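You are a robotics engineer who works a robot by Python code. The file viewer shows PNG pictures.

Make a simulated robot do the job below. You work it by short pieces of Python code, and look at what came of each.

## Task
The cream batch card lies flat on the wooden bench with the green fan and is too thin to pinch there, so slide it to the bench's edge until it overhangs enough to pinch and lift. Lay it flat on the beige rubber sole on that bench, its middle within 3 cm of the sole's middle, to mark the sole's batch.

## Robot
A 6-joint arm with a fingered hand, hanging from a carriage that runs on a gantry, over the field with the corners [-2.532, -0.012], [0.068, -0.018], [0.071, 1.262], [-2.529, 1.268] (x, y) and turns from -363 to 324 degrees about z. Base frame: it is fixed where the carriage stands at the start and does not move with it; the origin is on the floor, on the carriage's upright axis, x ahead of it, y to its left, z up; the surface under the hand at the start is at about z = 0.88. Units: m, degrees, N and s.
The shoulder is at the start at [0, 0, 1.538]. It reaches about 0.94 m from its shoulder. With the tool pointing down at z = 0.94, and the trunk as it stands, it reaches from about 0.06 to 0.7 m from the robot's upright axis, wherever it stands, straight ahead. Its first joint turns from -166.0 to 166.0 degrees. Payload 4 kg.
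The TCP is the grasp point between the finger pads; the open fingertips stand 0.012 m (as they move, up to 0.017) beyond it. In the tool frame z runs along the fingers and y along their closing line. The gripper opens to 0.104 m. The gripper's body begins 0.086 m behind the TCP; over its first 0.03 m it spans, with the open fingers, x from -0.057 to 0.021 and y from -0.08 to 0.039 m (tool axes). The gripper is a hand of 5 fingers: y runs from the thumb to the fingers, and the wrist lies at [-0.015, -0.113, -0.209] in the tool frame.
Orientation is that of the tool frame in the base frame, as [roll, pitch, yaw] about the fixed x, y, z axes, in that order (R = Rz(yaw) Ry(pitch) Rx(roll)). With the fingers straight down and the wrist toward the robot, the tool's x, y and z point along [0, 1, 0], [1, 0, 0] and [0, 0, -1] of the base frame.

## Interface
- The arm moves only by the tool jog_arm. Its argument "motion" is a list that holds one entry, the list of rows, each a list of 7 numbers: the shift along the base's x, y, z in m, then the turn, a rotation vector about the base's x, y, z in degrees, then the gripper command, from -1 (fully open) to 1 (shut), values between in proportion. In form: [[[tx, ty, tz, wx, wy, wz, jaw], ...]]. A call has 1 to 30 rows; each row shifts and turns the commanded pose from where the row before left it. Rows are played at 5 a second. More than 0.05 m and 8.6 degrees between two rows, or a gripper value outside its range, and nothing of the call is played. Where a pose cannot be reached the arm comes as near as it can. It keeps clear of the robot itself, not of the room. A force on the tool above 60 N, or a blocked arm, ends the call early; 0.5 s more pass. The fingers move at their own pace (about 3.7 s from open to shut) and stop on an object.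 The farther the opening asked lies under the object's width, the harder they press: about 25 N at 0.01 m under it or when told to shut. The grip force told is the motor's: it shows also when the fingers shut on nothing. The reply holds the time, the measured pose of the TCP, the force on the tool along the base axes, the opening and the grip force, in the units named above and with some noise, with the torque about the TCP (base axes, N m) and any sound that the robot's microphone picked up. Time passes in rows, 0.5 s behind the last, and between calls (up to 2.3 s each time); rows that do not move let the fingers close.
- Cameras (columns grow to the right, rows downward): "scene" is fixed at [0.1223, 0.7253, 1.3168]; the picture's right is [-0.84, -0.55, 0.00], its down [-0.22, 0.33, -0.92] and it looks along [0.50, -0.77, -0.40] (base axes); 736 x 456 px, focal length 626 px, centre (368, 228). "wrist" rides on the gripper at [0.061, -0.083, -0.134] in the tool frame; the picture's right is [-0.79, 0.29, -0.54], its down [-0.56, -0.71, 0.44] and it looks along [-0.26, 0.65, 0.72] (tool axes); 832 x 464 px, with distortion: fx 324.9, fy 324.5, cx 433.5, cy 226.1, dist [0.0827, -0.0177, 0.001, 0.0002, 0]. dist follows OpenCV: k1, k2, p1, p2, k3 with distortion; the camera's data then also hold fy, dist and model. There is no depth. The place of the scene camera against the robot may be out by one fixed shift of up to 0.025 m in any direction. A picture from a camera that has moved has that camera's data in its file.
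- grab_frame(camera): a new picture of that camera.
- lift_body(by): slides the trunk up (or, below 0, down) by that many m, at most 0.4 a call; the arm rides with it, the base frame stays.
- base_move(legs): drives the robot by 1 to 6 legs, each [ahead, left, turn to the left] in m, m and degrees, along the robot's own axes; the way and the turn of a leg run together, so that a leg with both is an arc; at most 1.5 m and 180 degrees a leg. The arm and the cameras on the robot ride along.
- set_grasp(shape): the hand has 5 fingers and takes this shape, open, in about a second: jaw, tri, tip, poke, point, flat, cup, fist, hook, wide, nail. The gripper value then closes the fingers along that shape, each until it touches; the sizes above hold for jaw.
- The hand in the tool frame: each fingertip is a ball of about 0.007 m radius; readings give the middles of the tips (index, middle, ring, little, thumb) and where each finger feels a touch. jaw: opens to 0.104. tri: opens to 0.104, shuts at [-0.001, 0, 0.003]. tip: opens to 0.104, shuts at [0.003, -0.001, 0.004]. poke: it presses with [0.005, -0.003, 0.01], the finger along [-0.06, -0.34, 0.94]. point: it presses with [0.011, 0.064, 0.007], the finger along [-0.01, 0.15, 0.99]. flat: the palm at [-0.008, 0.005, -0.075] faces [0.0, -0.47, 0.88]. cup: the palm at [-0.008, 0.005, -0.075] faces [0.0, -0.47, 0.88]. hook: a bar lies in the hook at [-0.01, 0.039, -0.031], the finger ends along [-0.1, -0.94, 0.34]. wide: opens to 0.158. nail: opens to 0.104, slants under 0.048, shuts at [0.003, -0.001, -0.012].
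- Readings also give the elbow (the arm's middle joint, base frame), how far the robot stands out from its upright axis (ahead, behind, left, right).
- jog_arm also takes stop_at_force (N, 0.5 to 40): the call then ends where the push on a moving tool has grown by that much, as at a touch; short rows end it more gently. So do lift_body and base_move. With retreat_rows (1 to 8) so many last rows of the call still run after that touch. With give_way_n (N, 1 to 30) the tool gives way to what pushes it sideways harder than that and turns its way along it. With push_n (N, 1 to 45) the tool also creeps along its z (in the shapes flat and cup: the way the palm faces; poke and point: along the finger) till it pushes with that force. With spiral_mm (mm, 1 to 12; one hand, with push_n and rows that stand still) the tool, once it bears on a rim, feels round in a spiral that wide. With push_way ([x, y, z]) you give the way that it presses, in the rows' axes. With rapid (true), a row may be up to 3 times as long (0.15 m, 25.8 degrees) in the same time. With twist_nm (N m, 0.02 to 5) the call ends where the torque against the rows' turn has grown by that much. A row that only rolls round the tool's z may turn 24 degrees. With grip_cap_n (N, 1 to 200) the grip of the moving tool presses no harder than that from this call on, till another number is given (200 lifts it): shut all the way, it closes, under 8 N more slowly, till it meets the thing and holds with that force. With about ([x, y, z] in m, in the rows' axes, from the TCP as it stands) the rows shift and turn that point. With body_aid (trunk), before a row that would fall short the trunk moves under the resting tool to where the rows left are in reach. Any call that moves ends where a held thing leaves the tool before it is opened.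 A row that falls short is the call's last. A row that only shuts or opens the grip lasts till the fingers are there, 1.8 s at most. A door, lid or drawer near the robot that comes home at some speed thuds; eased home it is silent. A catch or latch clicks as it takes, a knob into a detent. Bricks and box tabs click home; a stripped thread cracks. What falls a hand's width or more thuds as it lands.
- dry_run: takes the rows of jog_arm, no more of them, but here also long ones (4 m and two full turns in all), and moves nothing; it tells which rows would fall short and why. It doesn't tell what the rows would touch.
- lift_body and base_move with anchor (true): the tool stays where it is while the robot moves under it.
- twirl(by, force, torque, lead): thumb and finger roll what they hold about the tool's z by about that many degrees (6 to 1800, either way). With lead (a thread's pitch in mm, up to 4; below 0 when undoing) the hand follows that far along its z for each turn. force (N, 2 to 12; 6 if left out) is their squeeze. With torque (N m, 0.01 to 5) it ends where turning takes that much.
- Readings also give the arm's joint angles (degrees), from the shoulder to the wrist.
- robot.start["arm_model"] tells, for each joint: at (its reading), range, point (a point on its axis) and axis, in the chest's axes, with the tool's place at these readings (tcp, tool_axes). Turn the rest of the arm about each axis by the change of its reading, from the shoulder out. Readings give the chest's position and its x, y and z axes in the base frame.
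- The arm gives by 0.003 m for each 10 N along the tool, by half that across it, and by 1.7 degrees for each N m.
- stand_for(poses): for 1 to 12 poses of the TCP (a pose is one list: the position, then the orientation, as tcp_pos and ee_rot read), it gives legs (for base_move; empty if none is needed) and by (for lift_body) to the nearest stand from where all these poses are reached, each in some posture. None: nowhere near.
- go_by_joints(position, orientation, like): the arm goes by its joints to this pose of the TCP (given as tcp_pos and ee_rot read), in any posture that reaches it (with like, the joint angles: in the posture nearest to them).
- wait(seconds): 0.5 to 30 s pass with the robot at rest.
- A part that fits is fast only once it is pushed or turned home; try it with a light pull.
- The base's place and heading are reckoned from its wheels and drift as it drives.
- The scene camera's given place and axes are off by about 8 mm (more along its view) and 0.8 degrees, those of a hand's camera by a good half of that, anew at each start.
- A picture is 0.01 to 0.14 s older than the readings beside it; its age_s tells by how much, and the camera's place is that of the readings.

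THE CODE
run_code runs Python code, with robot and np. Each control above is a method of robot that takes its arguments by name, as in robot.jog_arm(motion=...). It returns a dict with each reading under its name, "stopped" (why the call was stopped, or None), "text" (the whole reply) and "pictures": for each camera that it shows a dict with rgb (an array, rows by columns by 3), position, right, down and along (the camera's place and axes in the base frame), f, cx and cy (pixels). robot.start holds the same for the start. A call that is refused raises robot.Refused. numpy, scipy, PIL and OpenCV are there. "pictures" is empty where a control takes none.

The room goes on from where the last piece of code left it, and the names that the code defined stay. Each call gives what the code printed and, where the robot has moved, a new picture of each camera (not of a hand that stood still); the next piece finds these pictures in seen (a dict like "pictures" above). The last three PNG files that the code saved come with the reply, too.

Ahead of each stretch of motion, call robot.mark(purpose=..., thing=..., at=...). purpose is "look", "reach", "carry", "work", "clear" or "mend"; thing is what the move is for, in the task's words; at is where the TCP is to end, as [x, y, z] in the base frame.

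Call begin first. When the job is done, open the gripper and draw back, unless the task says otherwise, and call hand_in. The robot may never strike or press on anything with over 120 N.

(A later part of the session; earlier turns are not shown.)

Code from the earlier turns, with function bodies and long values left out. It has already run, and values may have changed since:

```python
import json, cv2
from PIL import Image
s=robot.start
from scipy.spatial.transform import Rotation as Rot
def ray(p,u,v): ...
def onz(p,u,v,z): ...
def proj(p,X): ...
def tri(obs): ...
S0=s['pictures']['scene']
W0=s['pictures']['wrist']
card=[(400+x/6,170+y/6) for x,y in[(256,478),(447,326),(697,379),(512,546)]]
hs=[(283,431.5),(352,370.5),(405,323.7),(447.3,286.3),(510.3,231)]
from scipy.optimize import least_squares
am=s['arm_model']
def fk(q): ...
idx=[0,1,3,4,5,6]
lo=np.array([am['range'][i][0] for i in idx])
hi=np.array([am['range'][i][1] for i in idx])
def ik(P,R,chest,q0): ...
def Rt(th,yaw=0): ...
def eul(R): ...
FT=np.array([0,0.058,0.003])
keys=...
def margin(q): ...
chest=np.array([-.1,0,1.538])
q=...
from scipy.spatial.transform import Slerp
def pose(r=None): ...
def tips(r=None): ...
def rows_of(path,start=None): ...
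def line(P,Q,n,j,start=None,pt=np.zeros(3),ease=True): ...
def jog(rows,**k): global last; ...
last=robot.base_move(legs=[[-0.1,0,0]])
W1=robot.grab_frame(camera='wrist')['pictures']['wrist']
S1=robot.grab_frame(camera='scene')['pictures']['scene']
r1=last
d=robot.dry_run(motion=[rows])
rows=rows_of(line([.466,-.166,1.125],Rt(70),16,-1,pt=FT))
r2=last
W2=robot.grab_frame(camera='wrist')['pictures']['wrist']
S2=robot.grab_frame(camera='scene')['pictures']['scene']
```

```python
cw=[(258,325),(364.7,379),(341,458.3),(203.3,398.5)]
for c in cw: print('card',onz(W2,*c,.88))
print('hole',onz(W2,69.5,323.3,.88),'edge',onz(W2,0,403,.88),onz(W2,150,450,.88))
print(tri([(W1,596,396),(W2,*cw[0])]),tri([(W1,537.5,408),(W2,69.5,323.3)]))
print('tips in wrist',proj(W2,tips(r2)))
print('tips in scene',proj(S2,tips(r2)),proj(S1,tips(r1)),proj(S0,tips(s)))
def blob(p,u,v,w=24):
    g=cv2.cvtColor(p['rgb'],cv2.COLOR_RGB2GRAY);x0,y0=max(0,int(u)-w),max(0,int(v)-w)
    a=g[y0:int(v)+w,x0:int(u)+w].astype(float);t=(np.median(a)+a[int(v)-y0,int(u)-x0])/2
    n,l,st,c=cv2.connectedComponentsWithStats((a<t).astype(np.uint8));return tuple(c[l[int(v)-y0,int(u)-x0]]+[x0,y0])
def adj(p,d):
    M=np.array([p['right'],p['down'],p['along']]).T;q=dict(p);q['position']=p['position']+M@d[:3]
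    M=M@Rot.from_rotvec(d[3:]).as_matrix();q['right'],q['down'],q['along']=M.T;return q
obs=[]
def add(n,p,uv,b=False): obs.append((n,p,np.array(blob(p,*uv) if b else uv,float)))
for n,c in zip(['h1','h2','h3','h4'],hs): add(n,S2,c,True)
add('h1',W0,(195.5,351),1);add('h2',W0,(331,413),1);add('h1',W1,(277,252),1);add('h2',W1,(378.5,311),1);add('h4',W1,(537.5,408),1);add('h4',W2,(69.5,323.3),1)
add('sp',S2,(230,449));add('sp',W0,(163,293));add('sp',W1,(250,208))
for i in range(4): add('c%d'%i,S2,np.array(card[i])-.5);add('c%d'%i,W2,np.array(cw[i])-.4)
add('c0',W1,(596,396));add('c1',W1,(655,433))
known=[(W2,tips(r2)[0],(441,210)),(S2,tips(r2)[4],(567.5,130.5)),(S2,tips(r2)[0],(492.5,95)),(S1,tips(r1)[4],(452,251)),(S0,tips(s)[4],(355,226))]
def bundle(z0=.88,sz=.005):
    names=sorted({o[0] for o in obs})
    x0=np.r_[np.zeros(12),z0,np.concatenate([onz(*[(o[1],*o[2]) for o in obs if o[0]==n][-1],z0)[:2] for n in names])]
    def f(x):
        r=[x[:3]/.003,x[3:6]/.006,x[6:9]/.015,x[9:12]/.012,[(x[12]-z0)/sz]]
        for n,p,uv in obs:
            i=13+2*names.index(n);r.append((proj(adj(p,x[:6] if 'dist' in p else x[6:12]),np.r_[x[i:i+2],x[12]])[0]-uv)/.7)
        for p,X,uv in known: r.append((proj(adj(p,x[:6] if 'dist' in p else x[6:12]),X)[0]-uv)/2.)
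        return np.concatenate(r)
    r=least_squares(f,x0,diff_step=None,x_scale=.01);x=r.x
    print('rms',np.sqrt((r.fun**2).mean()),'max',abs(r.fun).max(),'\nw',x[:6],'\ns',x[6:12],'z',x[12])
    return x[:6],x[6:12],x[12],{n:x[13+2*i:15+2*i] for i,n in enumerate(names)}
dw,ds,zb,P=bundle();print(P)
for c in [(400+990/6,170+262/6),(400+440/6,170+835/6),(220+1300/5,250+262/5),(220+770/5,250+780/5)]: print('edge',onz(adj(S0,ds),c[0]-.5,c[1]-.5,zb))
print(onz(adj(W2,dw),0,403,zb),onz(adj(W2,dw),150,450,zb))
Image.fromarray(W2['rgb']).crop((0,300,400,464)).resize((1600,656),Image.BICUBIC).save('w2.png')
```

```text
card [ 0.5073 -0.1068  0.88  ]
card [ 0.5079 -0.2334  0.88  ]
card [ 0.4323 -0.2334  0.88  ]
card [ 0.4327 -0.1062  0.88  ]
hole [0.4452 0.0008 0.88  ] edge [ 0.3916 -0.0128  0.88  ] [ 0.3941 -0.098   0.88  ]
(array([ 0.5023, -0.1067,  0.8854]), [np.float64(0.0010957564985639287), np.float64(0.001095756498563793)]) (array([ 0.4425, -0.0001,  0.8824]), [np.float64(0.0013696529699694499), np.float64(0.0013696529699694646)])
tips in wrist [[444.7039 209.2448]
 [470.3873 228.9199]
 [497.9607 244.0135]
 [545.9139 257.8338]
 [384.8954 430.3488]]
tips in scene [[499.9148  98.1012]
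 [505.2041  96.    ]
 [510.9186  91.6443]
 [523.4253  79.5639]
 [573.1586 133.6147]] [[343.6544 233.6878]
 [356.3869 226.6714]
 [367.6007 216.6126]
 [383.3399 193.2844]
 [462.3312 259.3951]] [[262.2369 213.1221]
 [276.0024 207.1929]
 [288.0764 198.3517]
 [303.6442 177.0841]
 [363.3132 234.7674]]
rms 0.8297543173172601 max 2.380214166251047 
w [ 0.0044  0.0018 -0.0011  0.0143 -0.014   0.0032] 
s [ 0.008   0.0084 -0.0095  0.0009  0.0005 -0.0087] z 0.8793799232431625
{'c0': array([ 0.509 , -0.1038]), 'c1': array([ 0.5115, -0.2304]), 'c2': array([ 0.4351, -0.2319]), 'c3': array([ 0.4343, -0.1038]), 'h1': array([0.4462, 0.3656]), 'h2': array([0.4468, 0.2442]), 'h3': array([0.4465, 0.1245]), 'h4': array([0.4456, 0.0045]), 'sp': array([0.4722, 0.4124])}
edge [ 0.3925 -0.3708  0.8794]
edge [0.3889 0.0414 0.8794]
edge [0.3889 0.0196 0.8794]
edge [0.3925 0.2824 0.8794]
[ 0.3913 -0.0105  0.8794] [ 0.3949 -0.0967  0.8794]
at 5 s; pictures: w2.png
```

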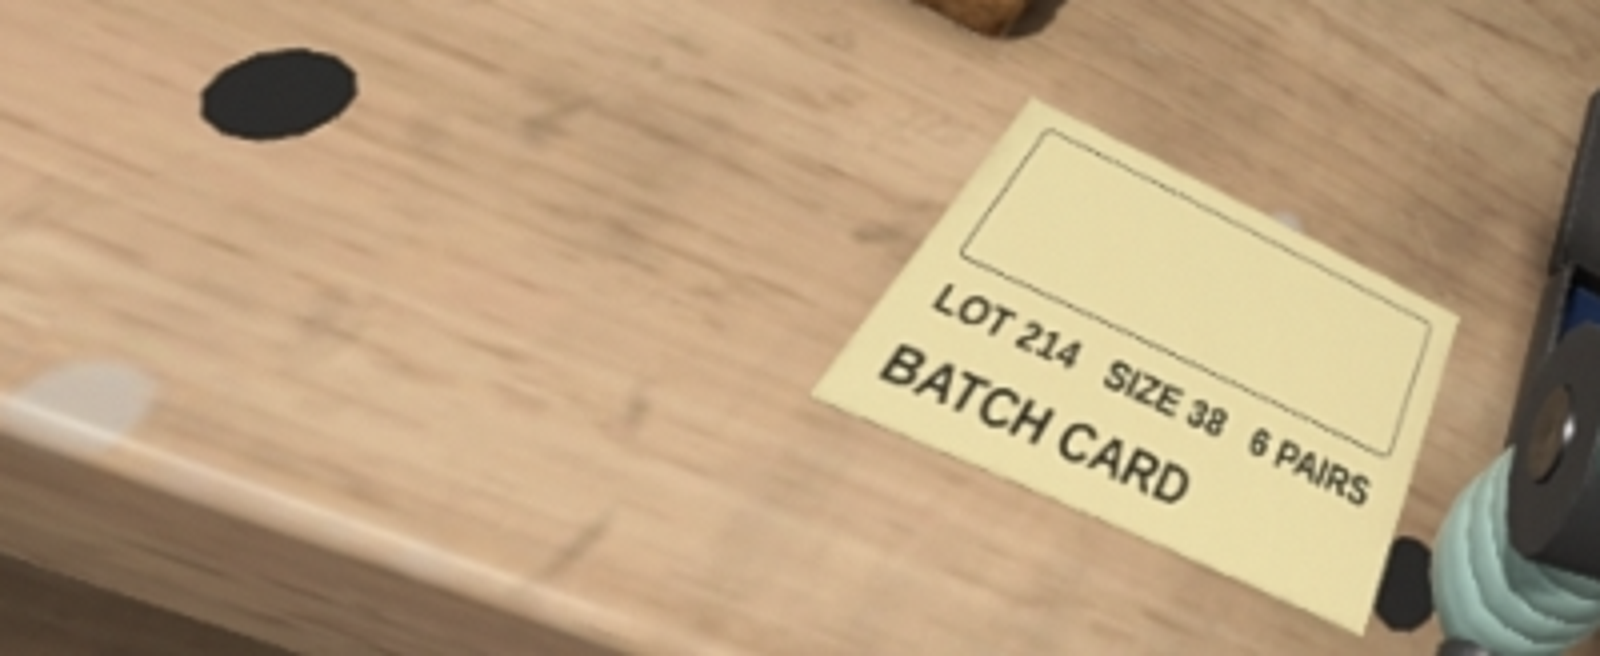

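```python
last=robot.lift_body(by=-0.2);print(last['text']);r3=last;print(tips())
def snap(): return robot.grab_frame(camera='wrist')['pictures']['wrist'],robot.grab_frame(camera='scene')['pictures']['scene']
W3,S3=snap()
Image.fromarray(W3['rgb']).resize((1664,928),Image.BICUBIC).save('w.png')
Image.fromarray(S3['rgb']).crop((400,130,700,340)).resize((1200,840),Image.BICUBIC).save('s.png')
```

```text
time: 7.8
tcp_pos: [0.4107, -0.165, 0.9088]
ee_rot: [159.9, -0.1, 90.1]
contact_force: [-0.2, -0.1, 0.3]
moment: [-0.04, 0.0, 0.02]
opening: 0.1036
grip_force: 0.1
shape: jaw
fingertips: [[0.0109, 0.0581, 0.0028], [-0.0105, 0.0581, 0.0034], [-0.031, 0.0585, 0.0001], [-0.0545, 0.0549, -0.0179], [0.0002, -0.059, 0.0026]]
joint angles: [38.2, 9.3, 0.0, 106.4, -55.6, -50.9, 25.4]
elbow: [-0.0245, -0.0605, 0.9721]
trunk travel left (down, up): [-0.288, 0.31]
robot x, y, heading: [-0.1029, -0.0, 0.1]
stands out: [0.581, 0.1, 0.099, 0.265]
chest position: [-0.1018, 0.0, 1.3381]
chest axes: [[1.0, 0.0, 0.0], [0.0, 1.0, 0.0], [0.0, 0.0, 1.0]]
[[ 0.4662 -0.154   0.9262]
 [ 0.4664 -0.1754  0.9256]
 [ 0.4657 -0.1959  0.9288]
 [ 0.4562 -0.2195  0.9444]
 [ 0.3562 -0.1649  0.8861]]
at 8 s; pictures: scene, wrist, w.png, s.png
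```

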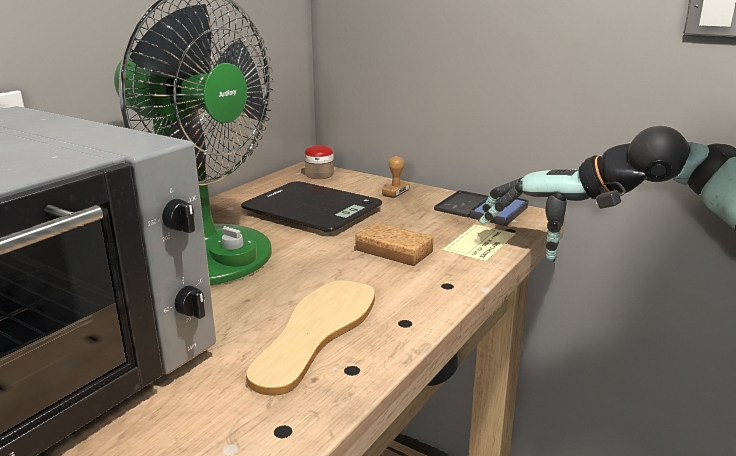

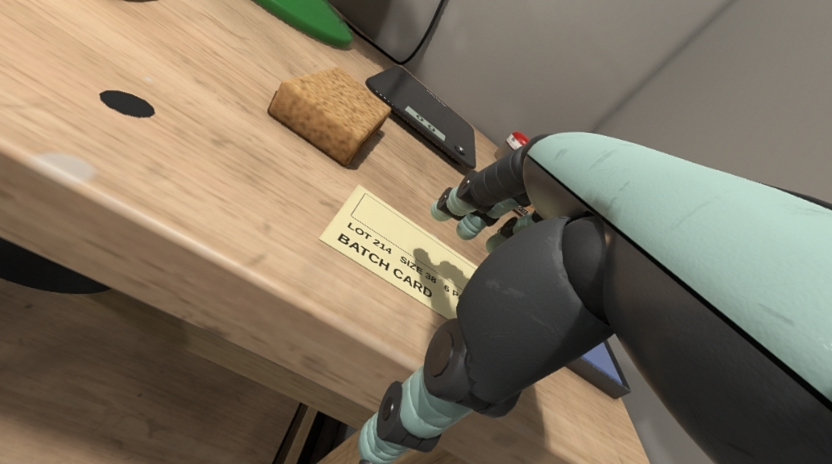

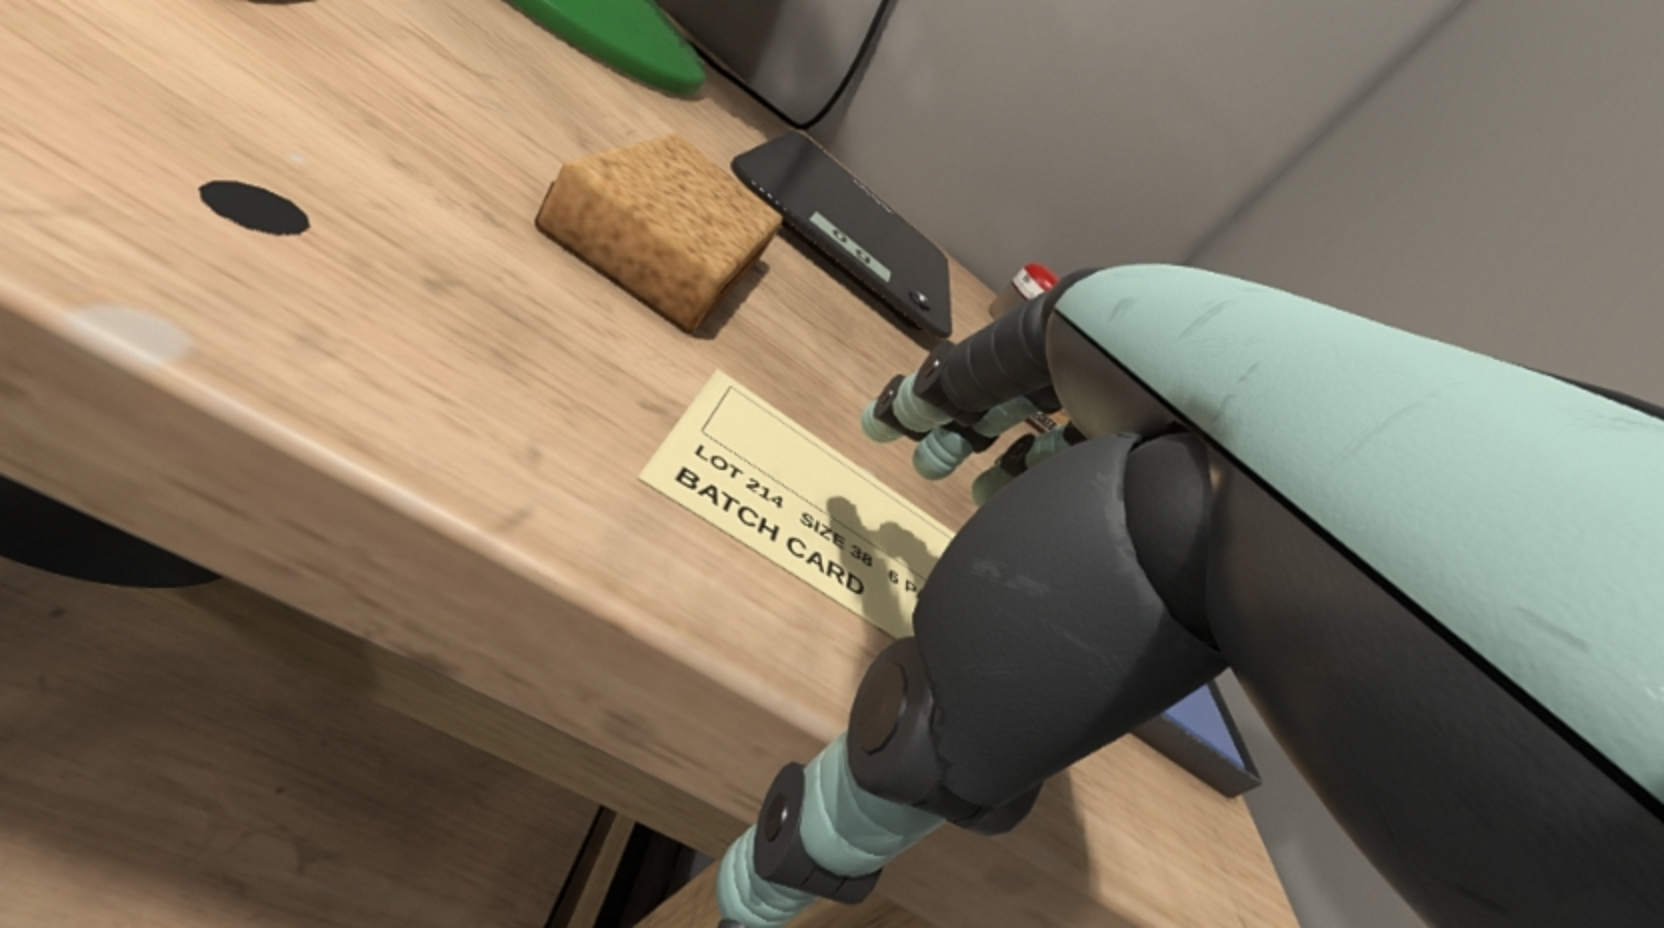

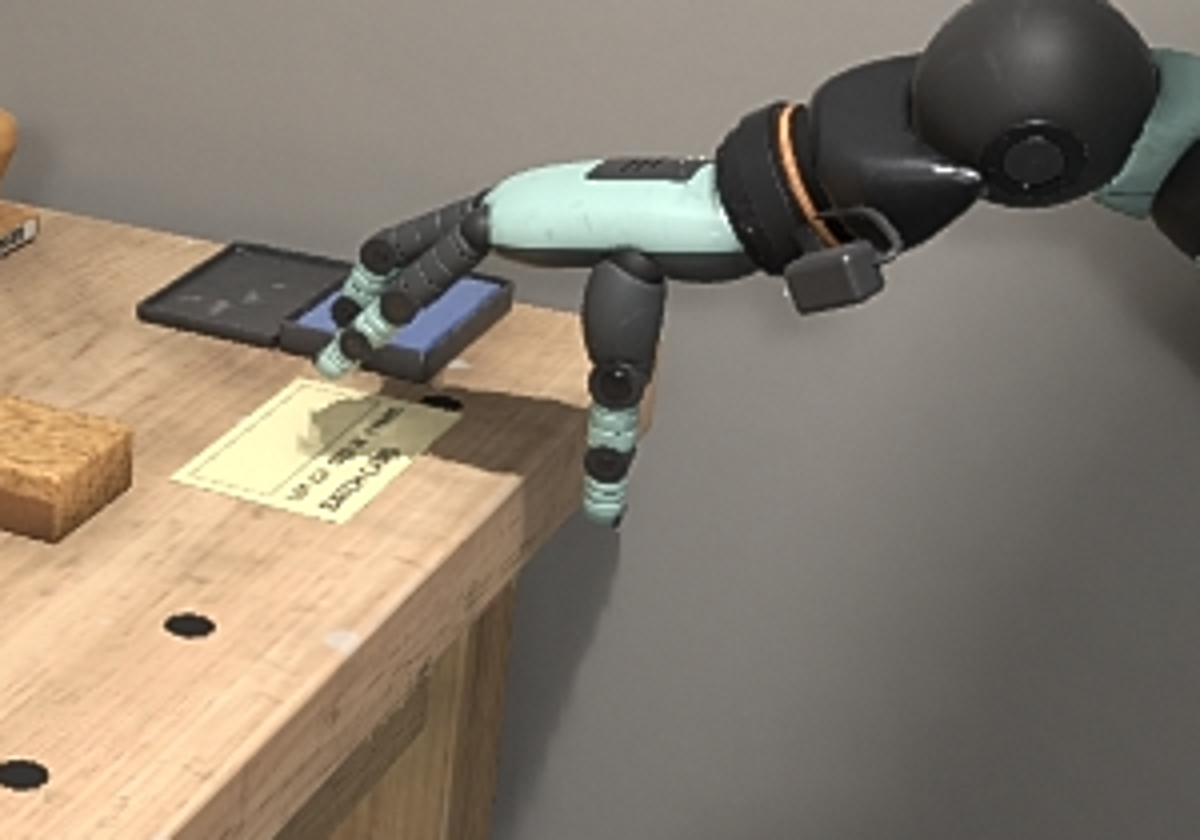

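```python
add('h4',W3,(127,104),0);obs[-1]=('h4',W3,np.array(blob(W3,127,104,40)))
add('c0',W3,(358.5,184.3));add('c3',W3,(318.7,238.5))
known+= [(W3,tips(r3)[1],(467,229)),(S3,tips(r3)[4],(550.7,257)),(S3,tips(r3)[0],(482.5,220.3))]
dw,ds,zb,P=bundle();print(P)
w=adj(W3,dw)
for c in [(0,294),(300,452),(520,570),(800,722)]: print('highlight',onz(w,c[0]/2,c[1]/2,zb-.001))
```

```text
rms 0.8581559240044587 max 2.59467104364202 
w [ 0.0036  0.0015 -0.0005  0.0156 -0.0095  0.0023] 
s [ 0.0079  0.0104 -0.007   0.0051  0.0004 -0.0058] z 0.8808376122690464
{'c0': array([ 0.5103, -0.1045]), 'c1': array([ 0.5124, -0.2309]), 'c2': array([ 0.4359, -0.232 ]), 'c3': array([ 0.4351, -0.1047]), 'h1': array([0.4472, 0.3649]), 'h2': array([0.4477, 0.244 ]), 'h3': array([0.4475, 0.1242]), 'h4': array([0.4467, 0.0037]), 'sp': array([0.4731, 0.4114])}
highlight [ 0.391  -0.003   0.8798]
highlight [ 0.3909 -0.0519  0.8798]
highlight [ 0.3904 -0.0972  0.8798]
highlight [ 0.3912 -0.171   0.8798]
at 8 s; pictures: none, as the robot has not moved
```

```python
Rs=Rot.from_euler('x',-1.2,degrees=True).as_matrix()@Rt(70)
tgt=np.array([.470,-.168,.883])
robot.mark(purpose='reach',thing='cream batch card',at=list(map(float,tgt-Rs@FT)))
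a=line([.470,-.168,.897],Rs,6,-1,pt=FT,ease=False)
b=line(tgt,Rs,9,-1,start=a[-1][:2],pt=FT,ease=False)
jog(rows_of(a+b),stop_at_force=2.5);print(tips());r4=last
W4,S4=snap()
Image.fromarray(S4['rgb']).crop((400,130,700,340)).resize((1200,840),Image.BICUBIC).save('s.png')
```

```text
time: 11.0
tcp_pos: [0.4147, -0.1687, 0.8693]
ee_rot: [159.7, 1.0, 89.9]
contact_force: [-0.2, 0.4, 0.9]
moment: [0.03, -0.04, -0.03]
opening: 0.1037
grip_force: 0.1
shape: jaw
fingertips: [[0.0109, 0.059, 0.0028], [-0.0102, 0.0602, 0.0035], [-0.031, 0.0585, 0.0001], [-0.0545, 0.0549, -0.0179], [0.0002, -0.059, 0.0026]]
touch: [[0.0118, 0.0558, 0.0094], [-0.0087, 0.0587, 0.0099], -, -, -]
joint angles: [36.6, 6.8, 0.0, 101.3, -45.6, -46.6, 14.1]
elbow: [-0.0384, -0.0471, 0.9682]
joints allow a turn about the tool's z of: [70.0, -40.0]
trunk travel left (down, up): [-0.288, 0.31]
robot x, y, heading: [-0.1029, -0.0, 0.1]
stands out: [0.585, 0.099, 0.099, 0.246]
chest position: [-0.1017, 0.0, 1.3381]
chest axes: [[1.0, 0.0, 0.0], [0.0, 1.0, 0.0], [0.0, 0.0, 1.0]]
stopped in row 14: the force on the tool changed by as much as was asked; the commanded pose now lies on the row's line, as far along as the tool got
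[[ 0.471  -0.1576  0.887 ]
 [ 0.4724 -0.1787  0.8871]
 [ 0.4695 -0.1994  0.89  ]
 [ 0.4599 -0.2226  0.9061]
 [ 0.3603 -0.1688  0.8464]]
at 11 s; pictures: scene, wrist, s.png
```

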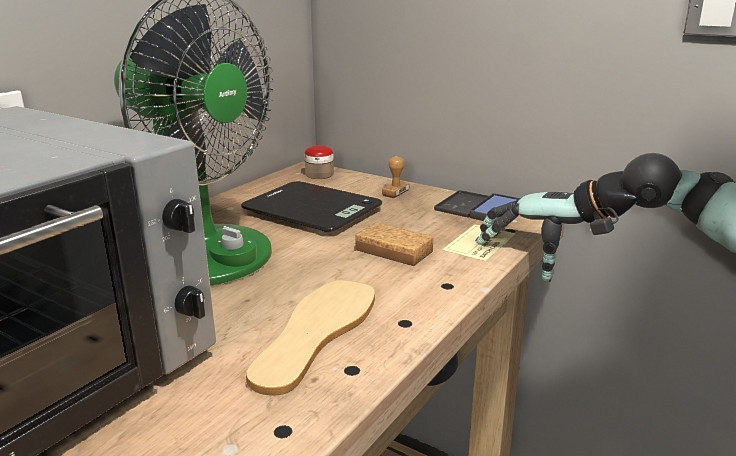

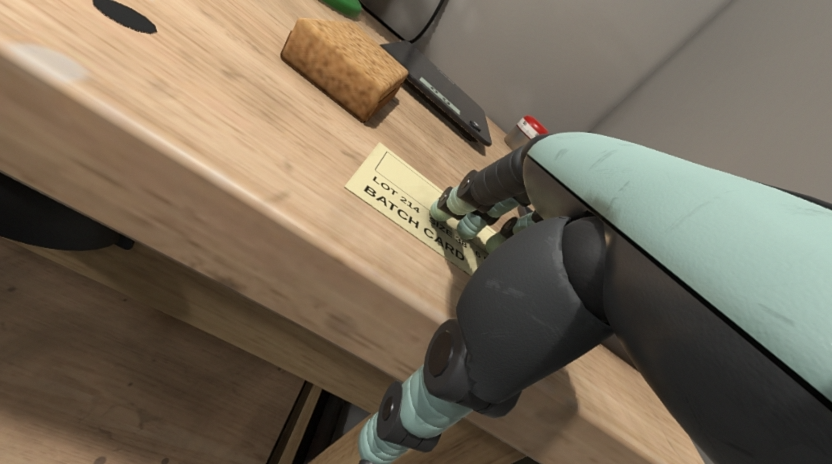

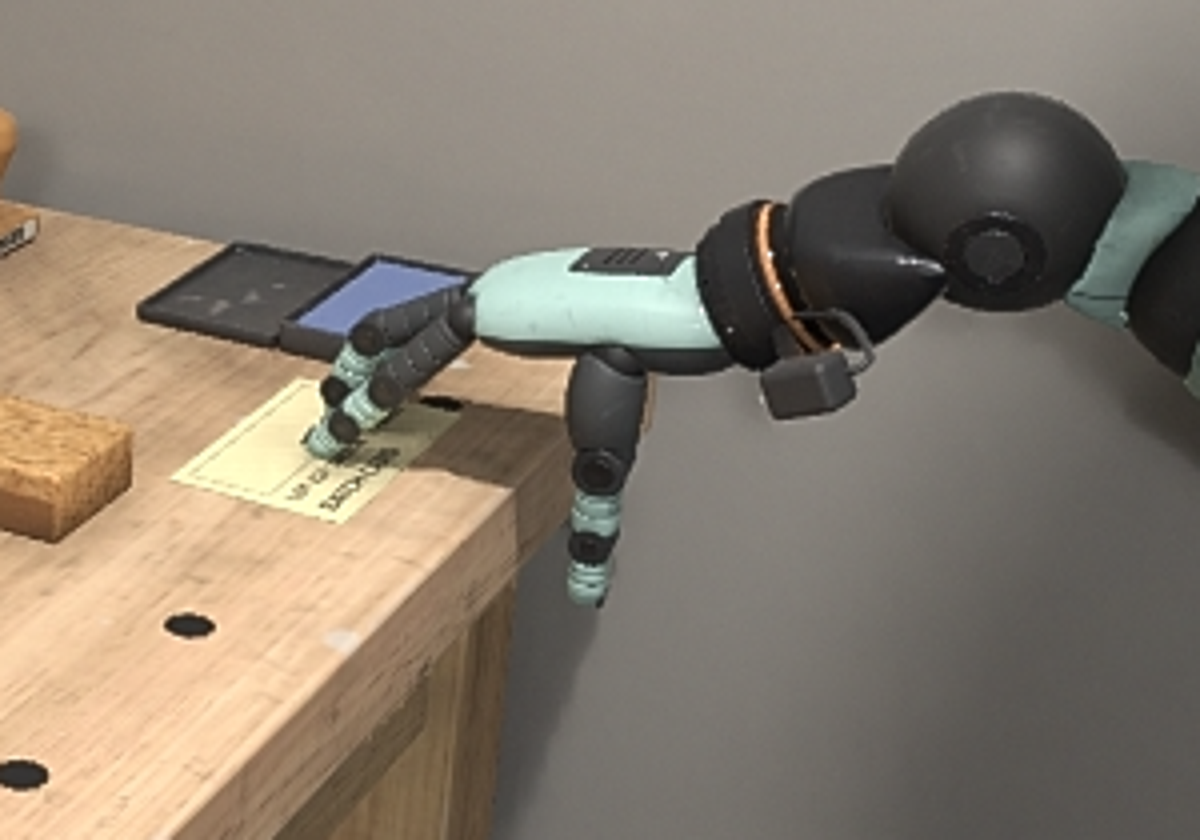

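```python
p,R=pose()
robot.mark(purpose='work',thing='cream batch card',at=list(map(float,p+[-.072,0,0])))
jog(rows_of(line(p+[-.072,0,0],R,14,-1)),push_n=3,push_way=[0,0,-1]);print(tips());r5=last
W5,S5=snap()
Image.fromarray(W5['rgb']).resize((1664,928),Image.BICUBIC).save('w.png')
Image.fromarray(S5['rgb']).crop((400,130,700,340)).resize((1200,840),Image.BICUBIC).save('s.png')
```

```text
time: 14.3
tcp_pos: [0.3437, -0.1689, 0.8708]
ee_rot: [159.4, 1.0, 89.8]
contact_force: [-1.2, 1.4, 5.3]
moment: [0.07, -0.26, 0.02]
opening: 0.1017
grip_force: 0.1
shape: jaw
fingertips: [[0.01, 0.0503, 0.0054], [-0.0102, 0.0592, 0.0041], [-0.031, 0.0585, 0.0001], [-0.0545, 0.0549, -0.0179], [0.0001, -0.0606, 0.0016]]
touch: [[0.0132, 0.0536, 0.0101], -, -, -, -]
joint angles: [46.3, -0.9, 0.0, 111.5, -58.7, -45.1, 19.6]
elbow: [-0.0799, -0.0214, 0.9612]
joints allow a turn about the tool's z of: [30.0, -20.0]
trunk travel left (down, up): [-0.288, 0.31]
robot x, y, heading: [-0.1029, -0.0, 0.1]
stands out: [0.512, 0.1, 0.1, 0.254]
chest position: [-0.1017, -0.0001, 1.3381]
chest axes: [[1.0, 0.0, 0.0002], [0.0, 1.0, -0.0001], [-0.0002, 0.0001, 1.0]]
[[ 0.3927 -0.1589  0.8833]
 [ 0.4005 -0.179   0.888 ]
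 [ 0.3984 -0.1997  0.8918]
 [ 0.3886 -0.2229  0.9078]
 [ 0.2875 -0.169   0.848 ]]
at 14 s; pictures: scene, wrist, w.png, s.png
```

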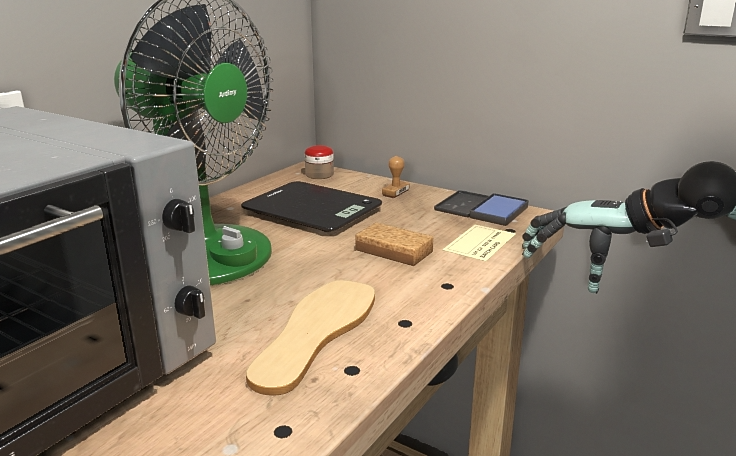

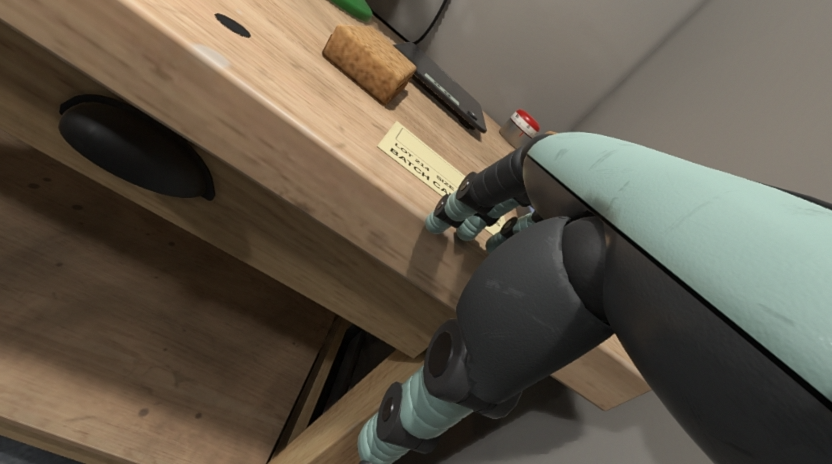

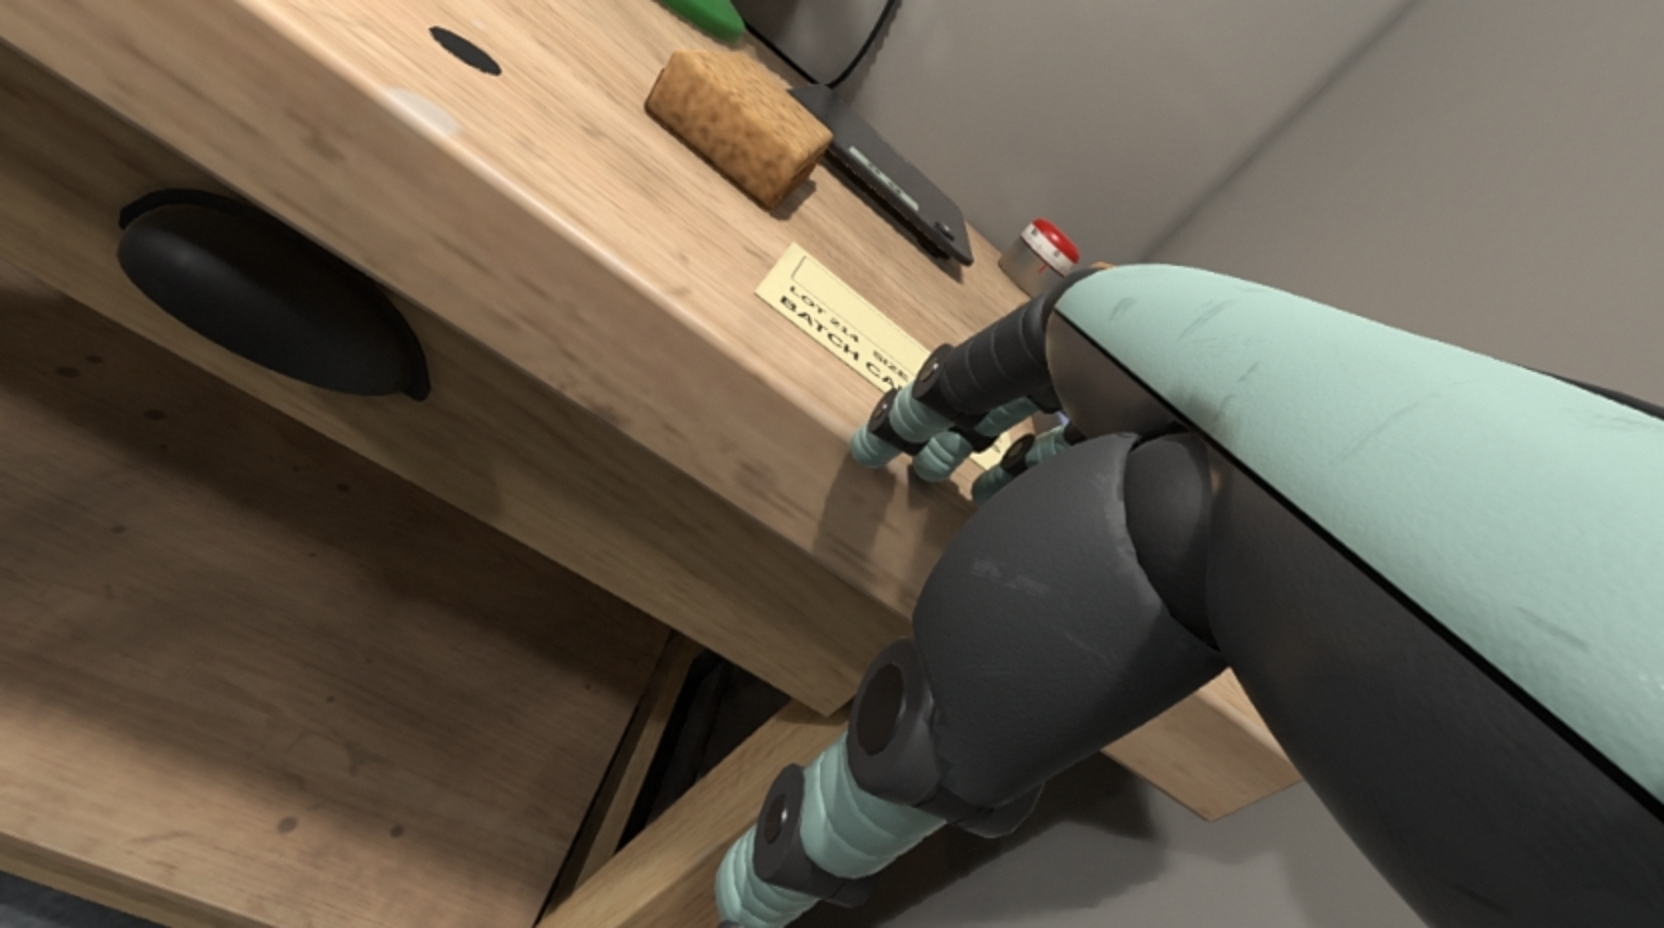

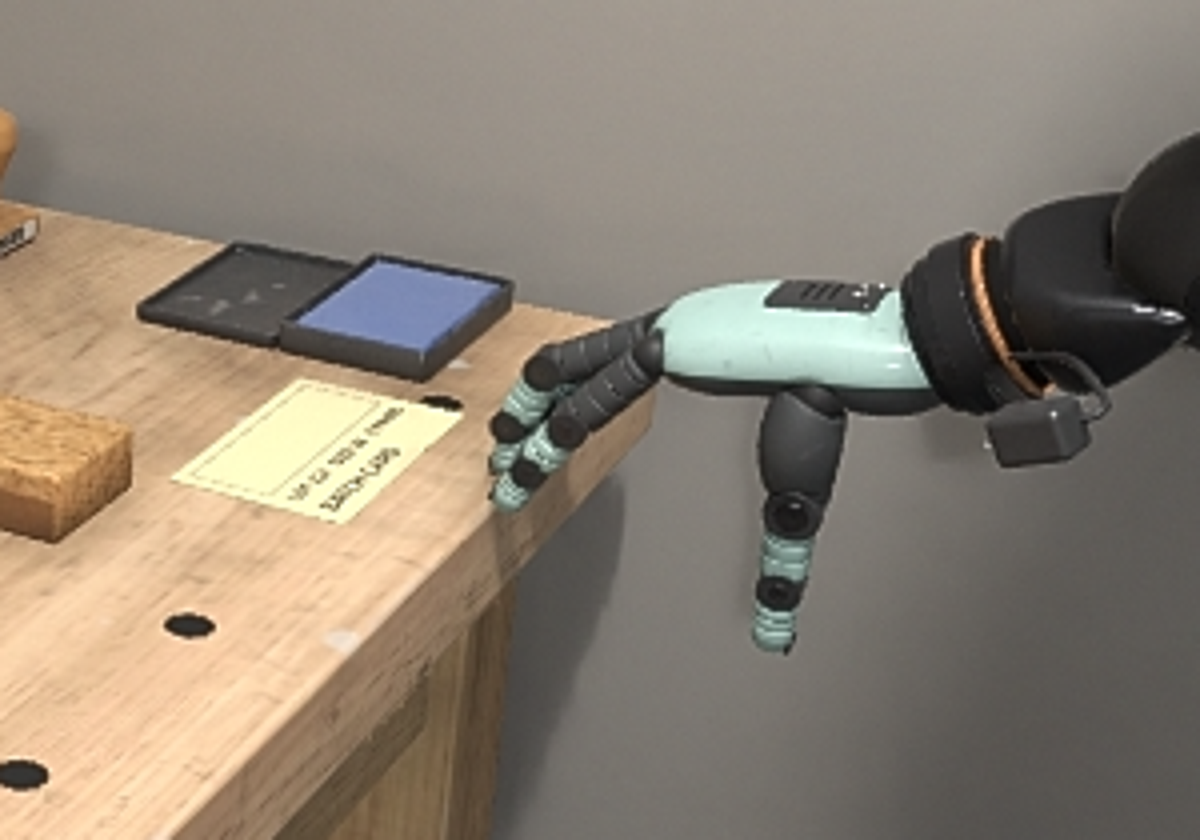

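```python
last=robot.wait(seconds=0.5);print(last['text']);print(tips())
w=adj(W5,dw)
print('tips',proj(w,tips(r5))*2)
for c in [(275,0),(560,220),(800,402)]: print('highlight',onz(w,c[0]/2,c[1]/2,.879))
print('card',onz(w,793/2-.4,242/2-.4,.880),onz(w,754/2-.4,291/2-.4,.880),'hole',onz(w,465/2-.4,50/2-.4,.8795))
Image.fromarray(W5['rgb']).crop((390,160,530,270)).resize((1260,990),Image.BICUBIC).save('w.png')
Image.fromarray(W4['rgb']).crop((390,160,530,270)).resize((1260,990),Image.BICUBIC).save('w4.png')
a=np.concatenate([S2['rgb'][210:275,430:560],S5['rgb'][210:275,430:560]]);Image.fromarray(a).resize((1170,1170),Image.BICUBIC).save('s.png')
```

```text
time: 14.8
tcp_pos: [0.3434, -0.169, 0.8705]
ee_rot: [159.4, 1.0, 89.9]
contact_force: [-1.5, -1.1, 4.5]
mean force: [-1.02, -0.21, 4.51]
moment: [0.07, -0.27, -0.01]
opening: 0.1014
grip_force: 0.0
shape: jaw
fingertips: [[0.01, 0.0503, 0.0054], [-0.0102, 0.0592, 0.0041], [-0.031, 0.0585, 0.0001], [-0.0545, 0.0549, -0.0179], [0.0001, -0.0606, 0.0016]]
touch: [[0.0129, 0.0554, 0.0099], -, -, -, -]
joint angles: [46.4, -0.9, 0.0, 111.4, -58.7, -45.1, 19.7]
elbow: [-0.0799, -0.0214, 0.9612]
trunk travel left (down, up): [-0.288, 0.31]
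robot x, y, heading: [-0.1029, -0.0, 0.1]
stands out: [0.512, 0.1, 0.1, 0.254]
chest position: [-0.1018, -0.0001, 1.3381]
chest axes: [[1.0, 0.0, 0.0], [0.0, 1.0, -0.0001], [0.0, 0.0001, 1.0]]
[[ 0.3924 -0.1589  0.883 ]
 [ 0.4002 -0.179   0.8877]
 [ 0.3981 -0.1997  0.8915]
 [ 0.3884 -0.2229  0.9075]
 [ 0.2872 -0.1692  0.8477]]
tips [[ 873.0068  441.7019]
 [ 932.3115  456.1154]
 [ 988.5167  487.7227]
 [1083.1162  514.0003]
 [ 759.4883  859.4278]]
highlight [0.4029 0.0219 0.879 ]
highlight [ 0.3976 -0.0531  0.879 ]
highlight [ 0.3938 -0.1338  0.879 ]
card [ 0.5201 -0.1024  0.88  ] [ 0.4416 -0.1028  0.88  ] hole [0.4552 0.009  0.8795]
at 15 s; pictures: scene, wrist, w.png, w4.png, s.png
```

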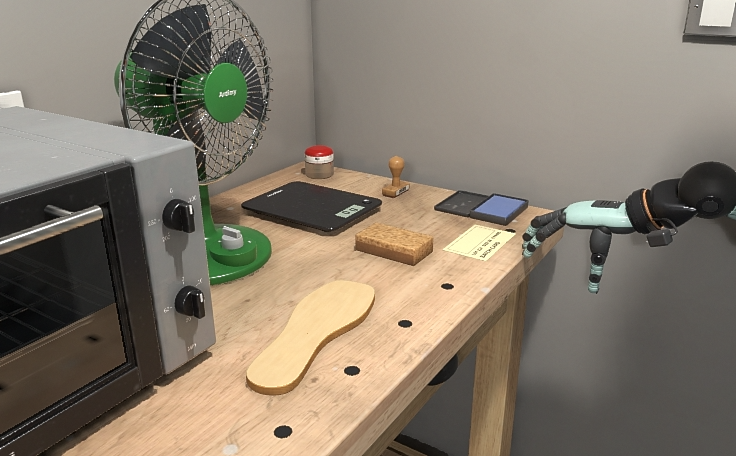

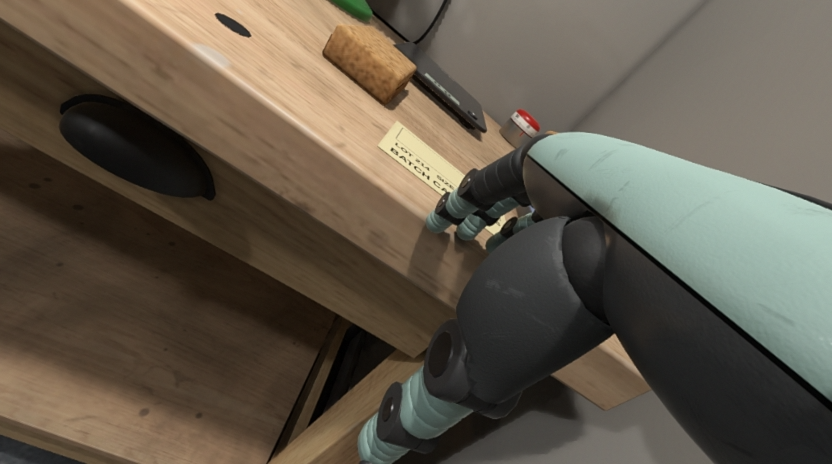

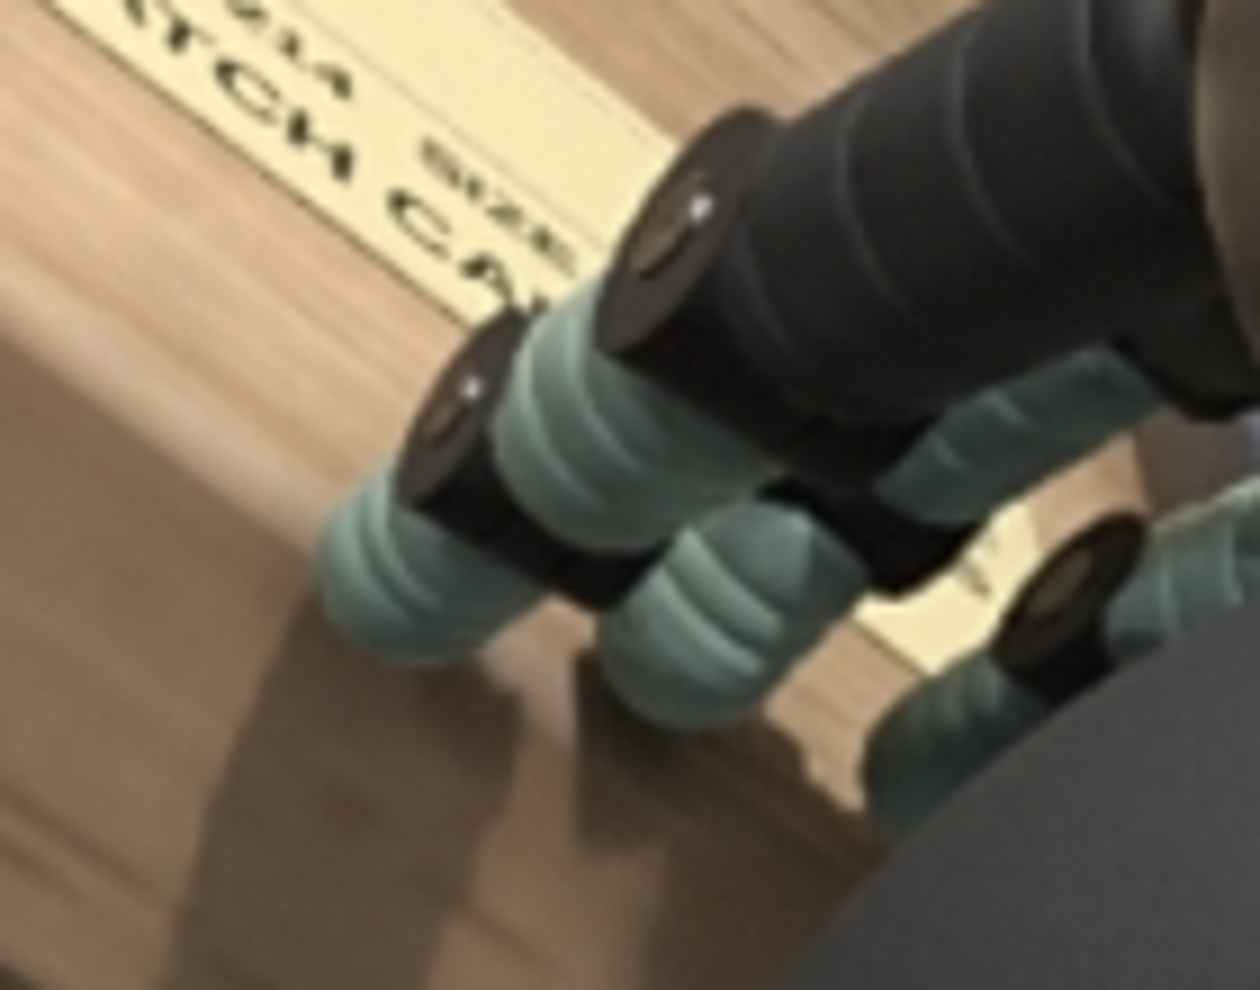

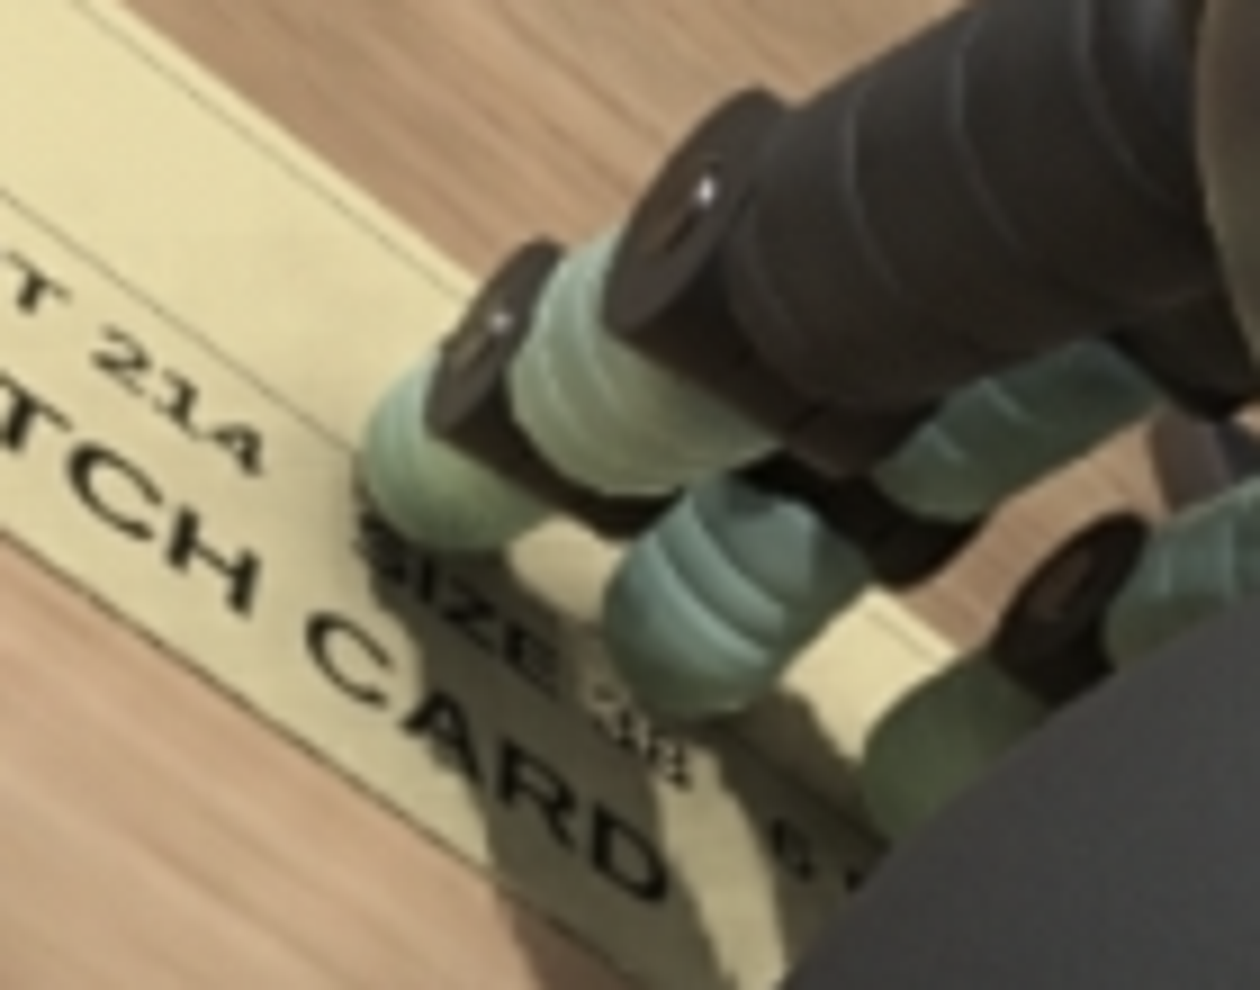

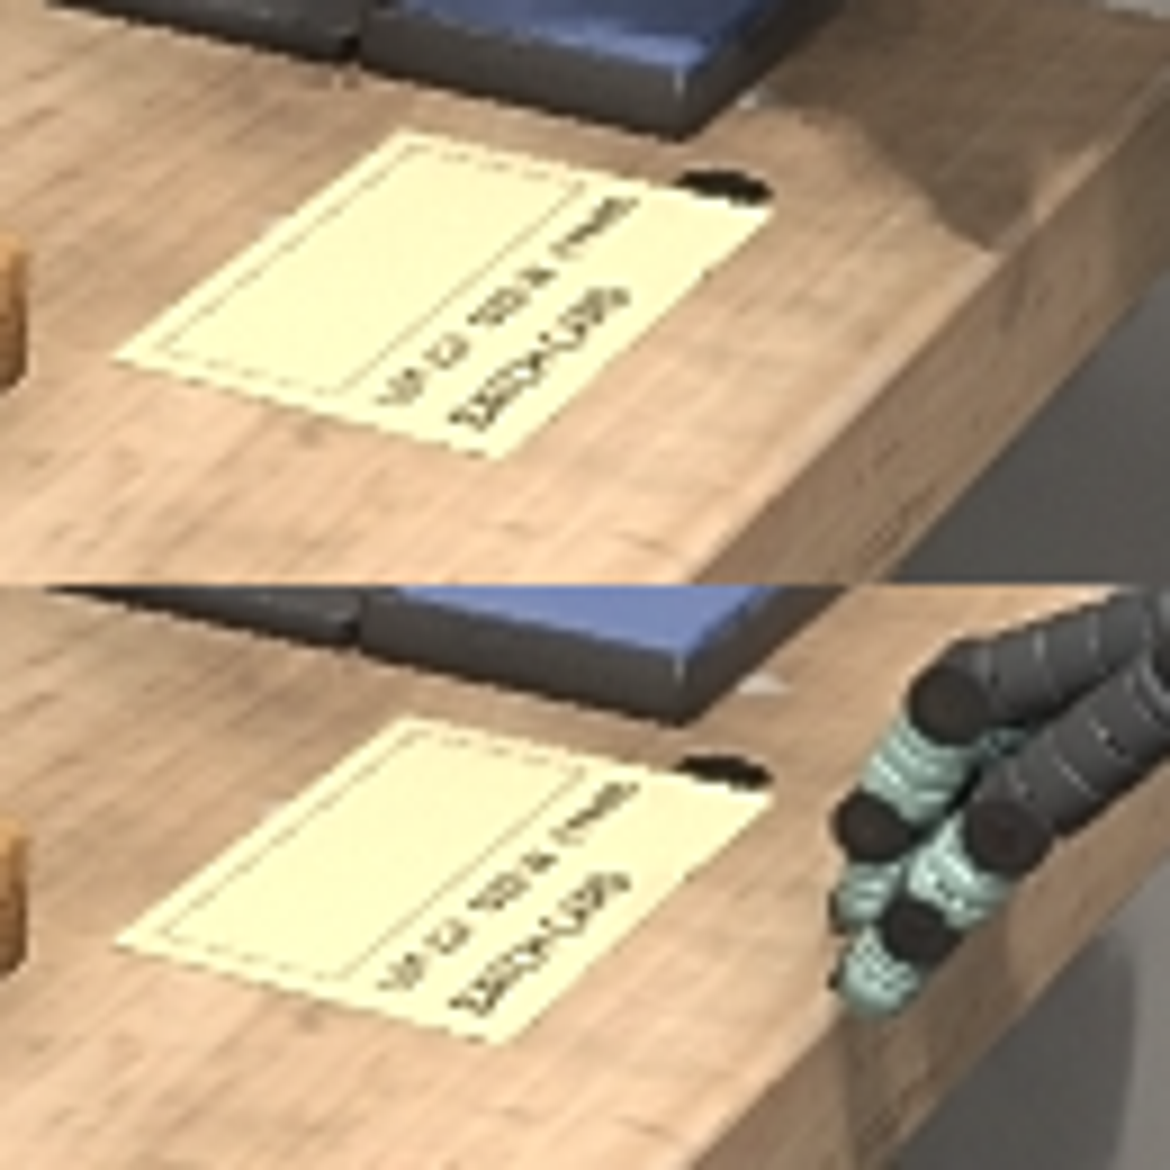

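```python
obs.append(('h4',W5,np.array(blob(W5,232,25,30))))
add('c0',W5,(793/2-.4,242/2-.4));add('c3',W5,(754/2-.4,291/2-.4))
add('c0',W4,(380,142));add('c3',W4,(344.3,187))
known+=[(W5,tips(r5)[0],(390+410/9-.5,160+578/9-.5)),(W5,tips(r5)[1],(390+688/9-.5,160+648/9-.5)),(W4,tips(r4)[0],(390+445/9-.5,160+465/9-.5)),(W4,tips(r4)[1],(390+688/9-.5,160+635/9-.5)),(S5,tips(r5)[0],(430+878/9-.5,210+(978-585)/9-.5)),(S5,tips(r5)[4],(400+773/4-.5,130+635/4-.5))]
dw,ds,zb,P=bundle();print(P)
for W,cs in[(W5,[(275,0),(560,220),(800,402)]),(W3,[(0,294),(300,452),(520,570),(800,722)])]:
    for c in cs: print('highlight',onz(adj(W,dw),c[0]/2,c[1]/2,zb-.001))
w=adj(W5,dw)
for c in [(0,40),(450,325),(900,620)]:
    d=ray(w,c[0]/2,c[1]/2);print('lower edge',w['position']+d*(.389-w['position'][0])/d[0])
```

```text
rms 1.02073457069579 max 2.951544193387333 
w [ 0.0034 -0.0012 -0.0005  0.0088 -0.0084  0.0022] 
s [ 0.0062  0.0125 -0.0042  0.009   0.0032 -0.0029] z 0.8832185913707593
{'c0': array([ 0.509 , -0.1037]), 'c1': array([ 0.5104, -0.2301]), 'c2': array([ 0.4346, -0.231 ]), 'c3': array([ 0.4343, -0.1037]), 'h1': array([0.4471, 0.365 ]), 'h2': array([0.4473, 0.2447]), 'h3': array([0.4469, 0.1253]), 'h4': array([0.4462, 0.0036]), 'sp': array([0.4729, 0.4111])}
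highlight [0.399  0.0187 0.8822]
highlight [ 0.3937 -0.054   0.8822]
highlight [ 0.3899 -0.1324  0.8822]
highlight [ 0.3911 -0.0032  0.8822]
highlight [ 0.3908 -0.0515  0.8822]
highlight [ 0.3902 -0.0964  0.8822]
highlight [ 0.3907 -0.1695  0.8822]
lower edge [0.389  0.0598 0.8377]
lower edge [ 0.389  -0.0434  0.8377]
lower edge [ 0.389  -0.2091  0.836 ]
at 15 s; pictures: none, as the robot has not moved
```

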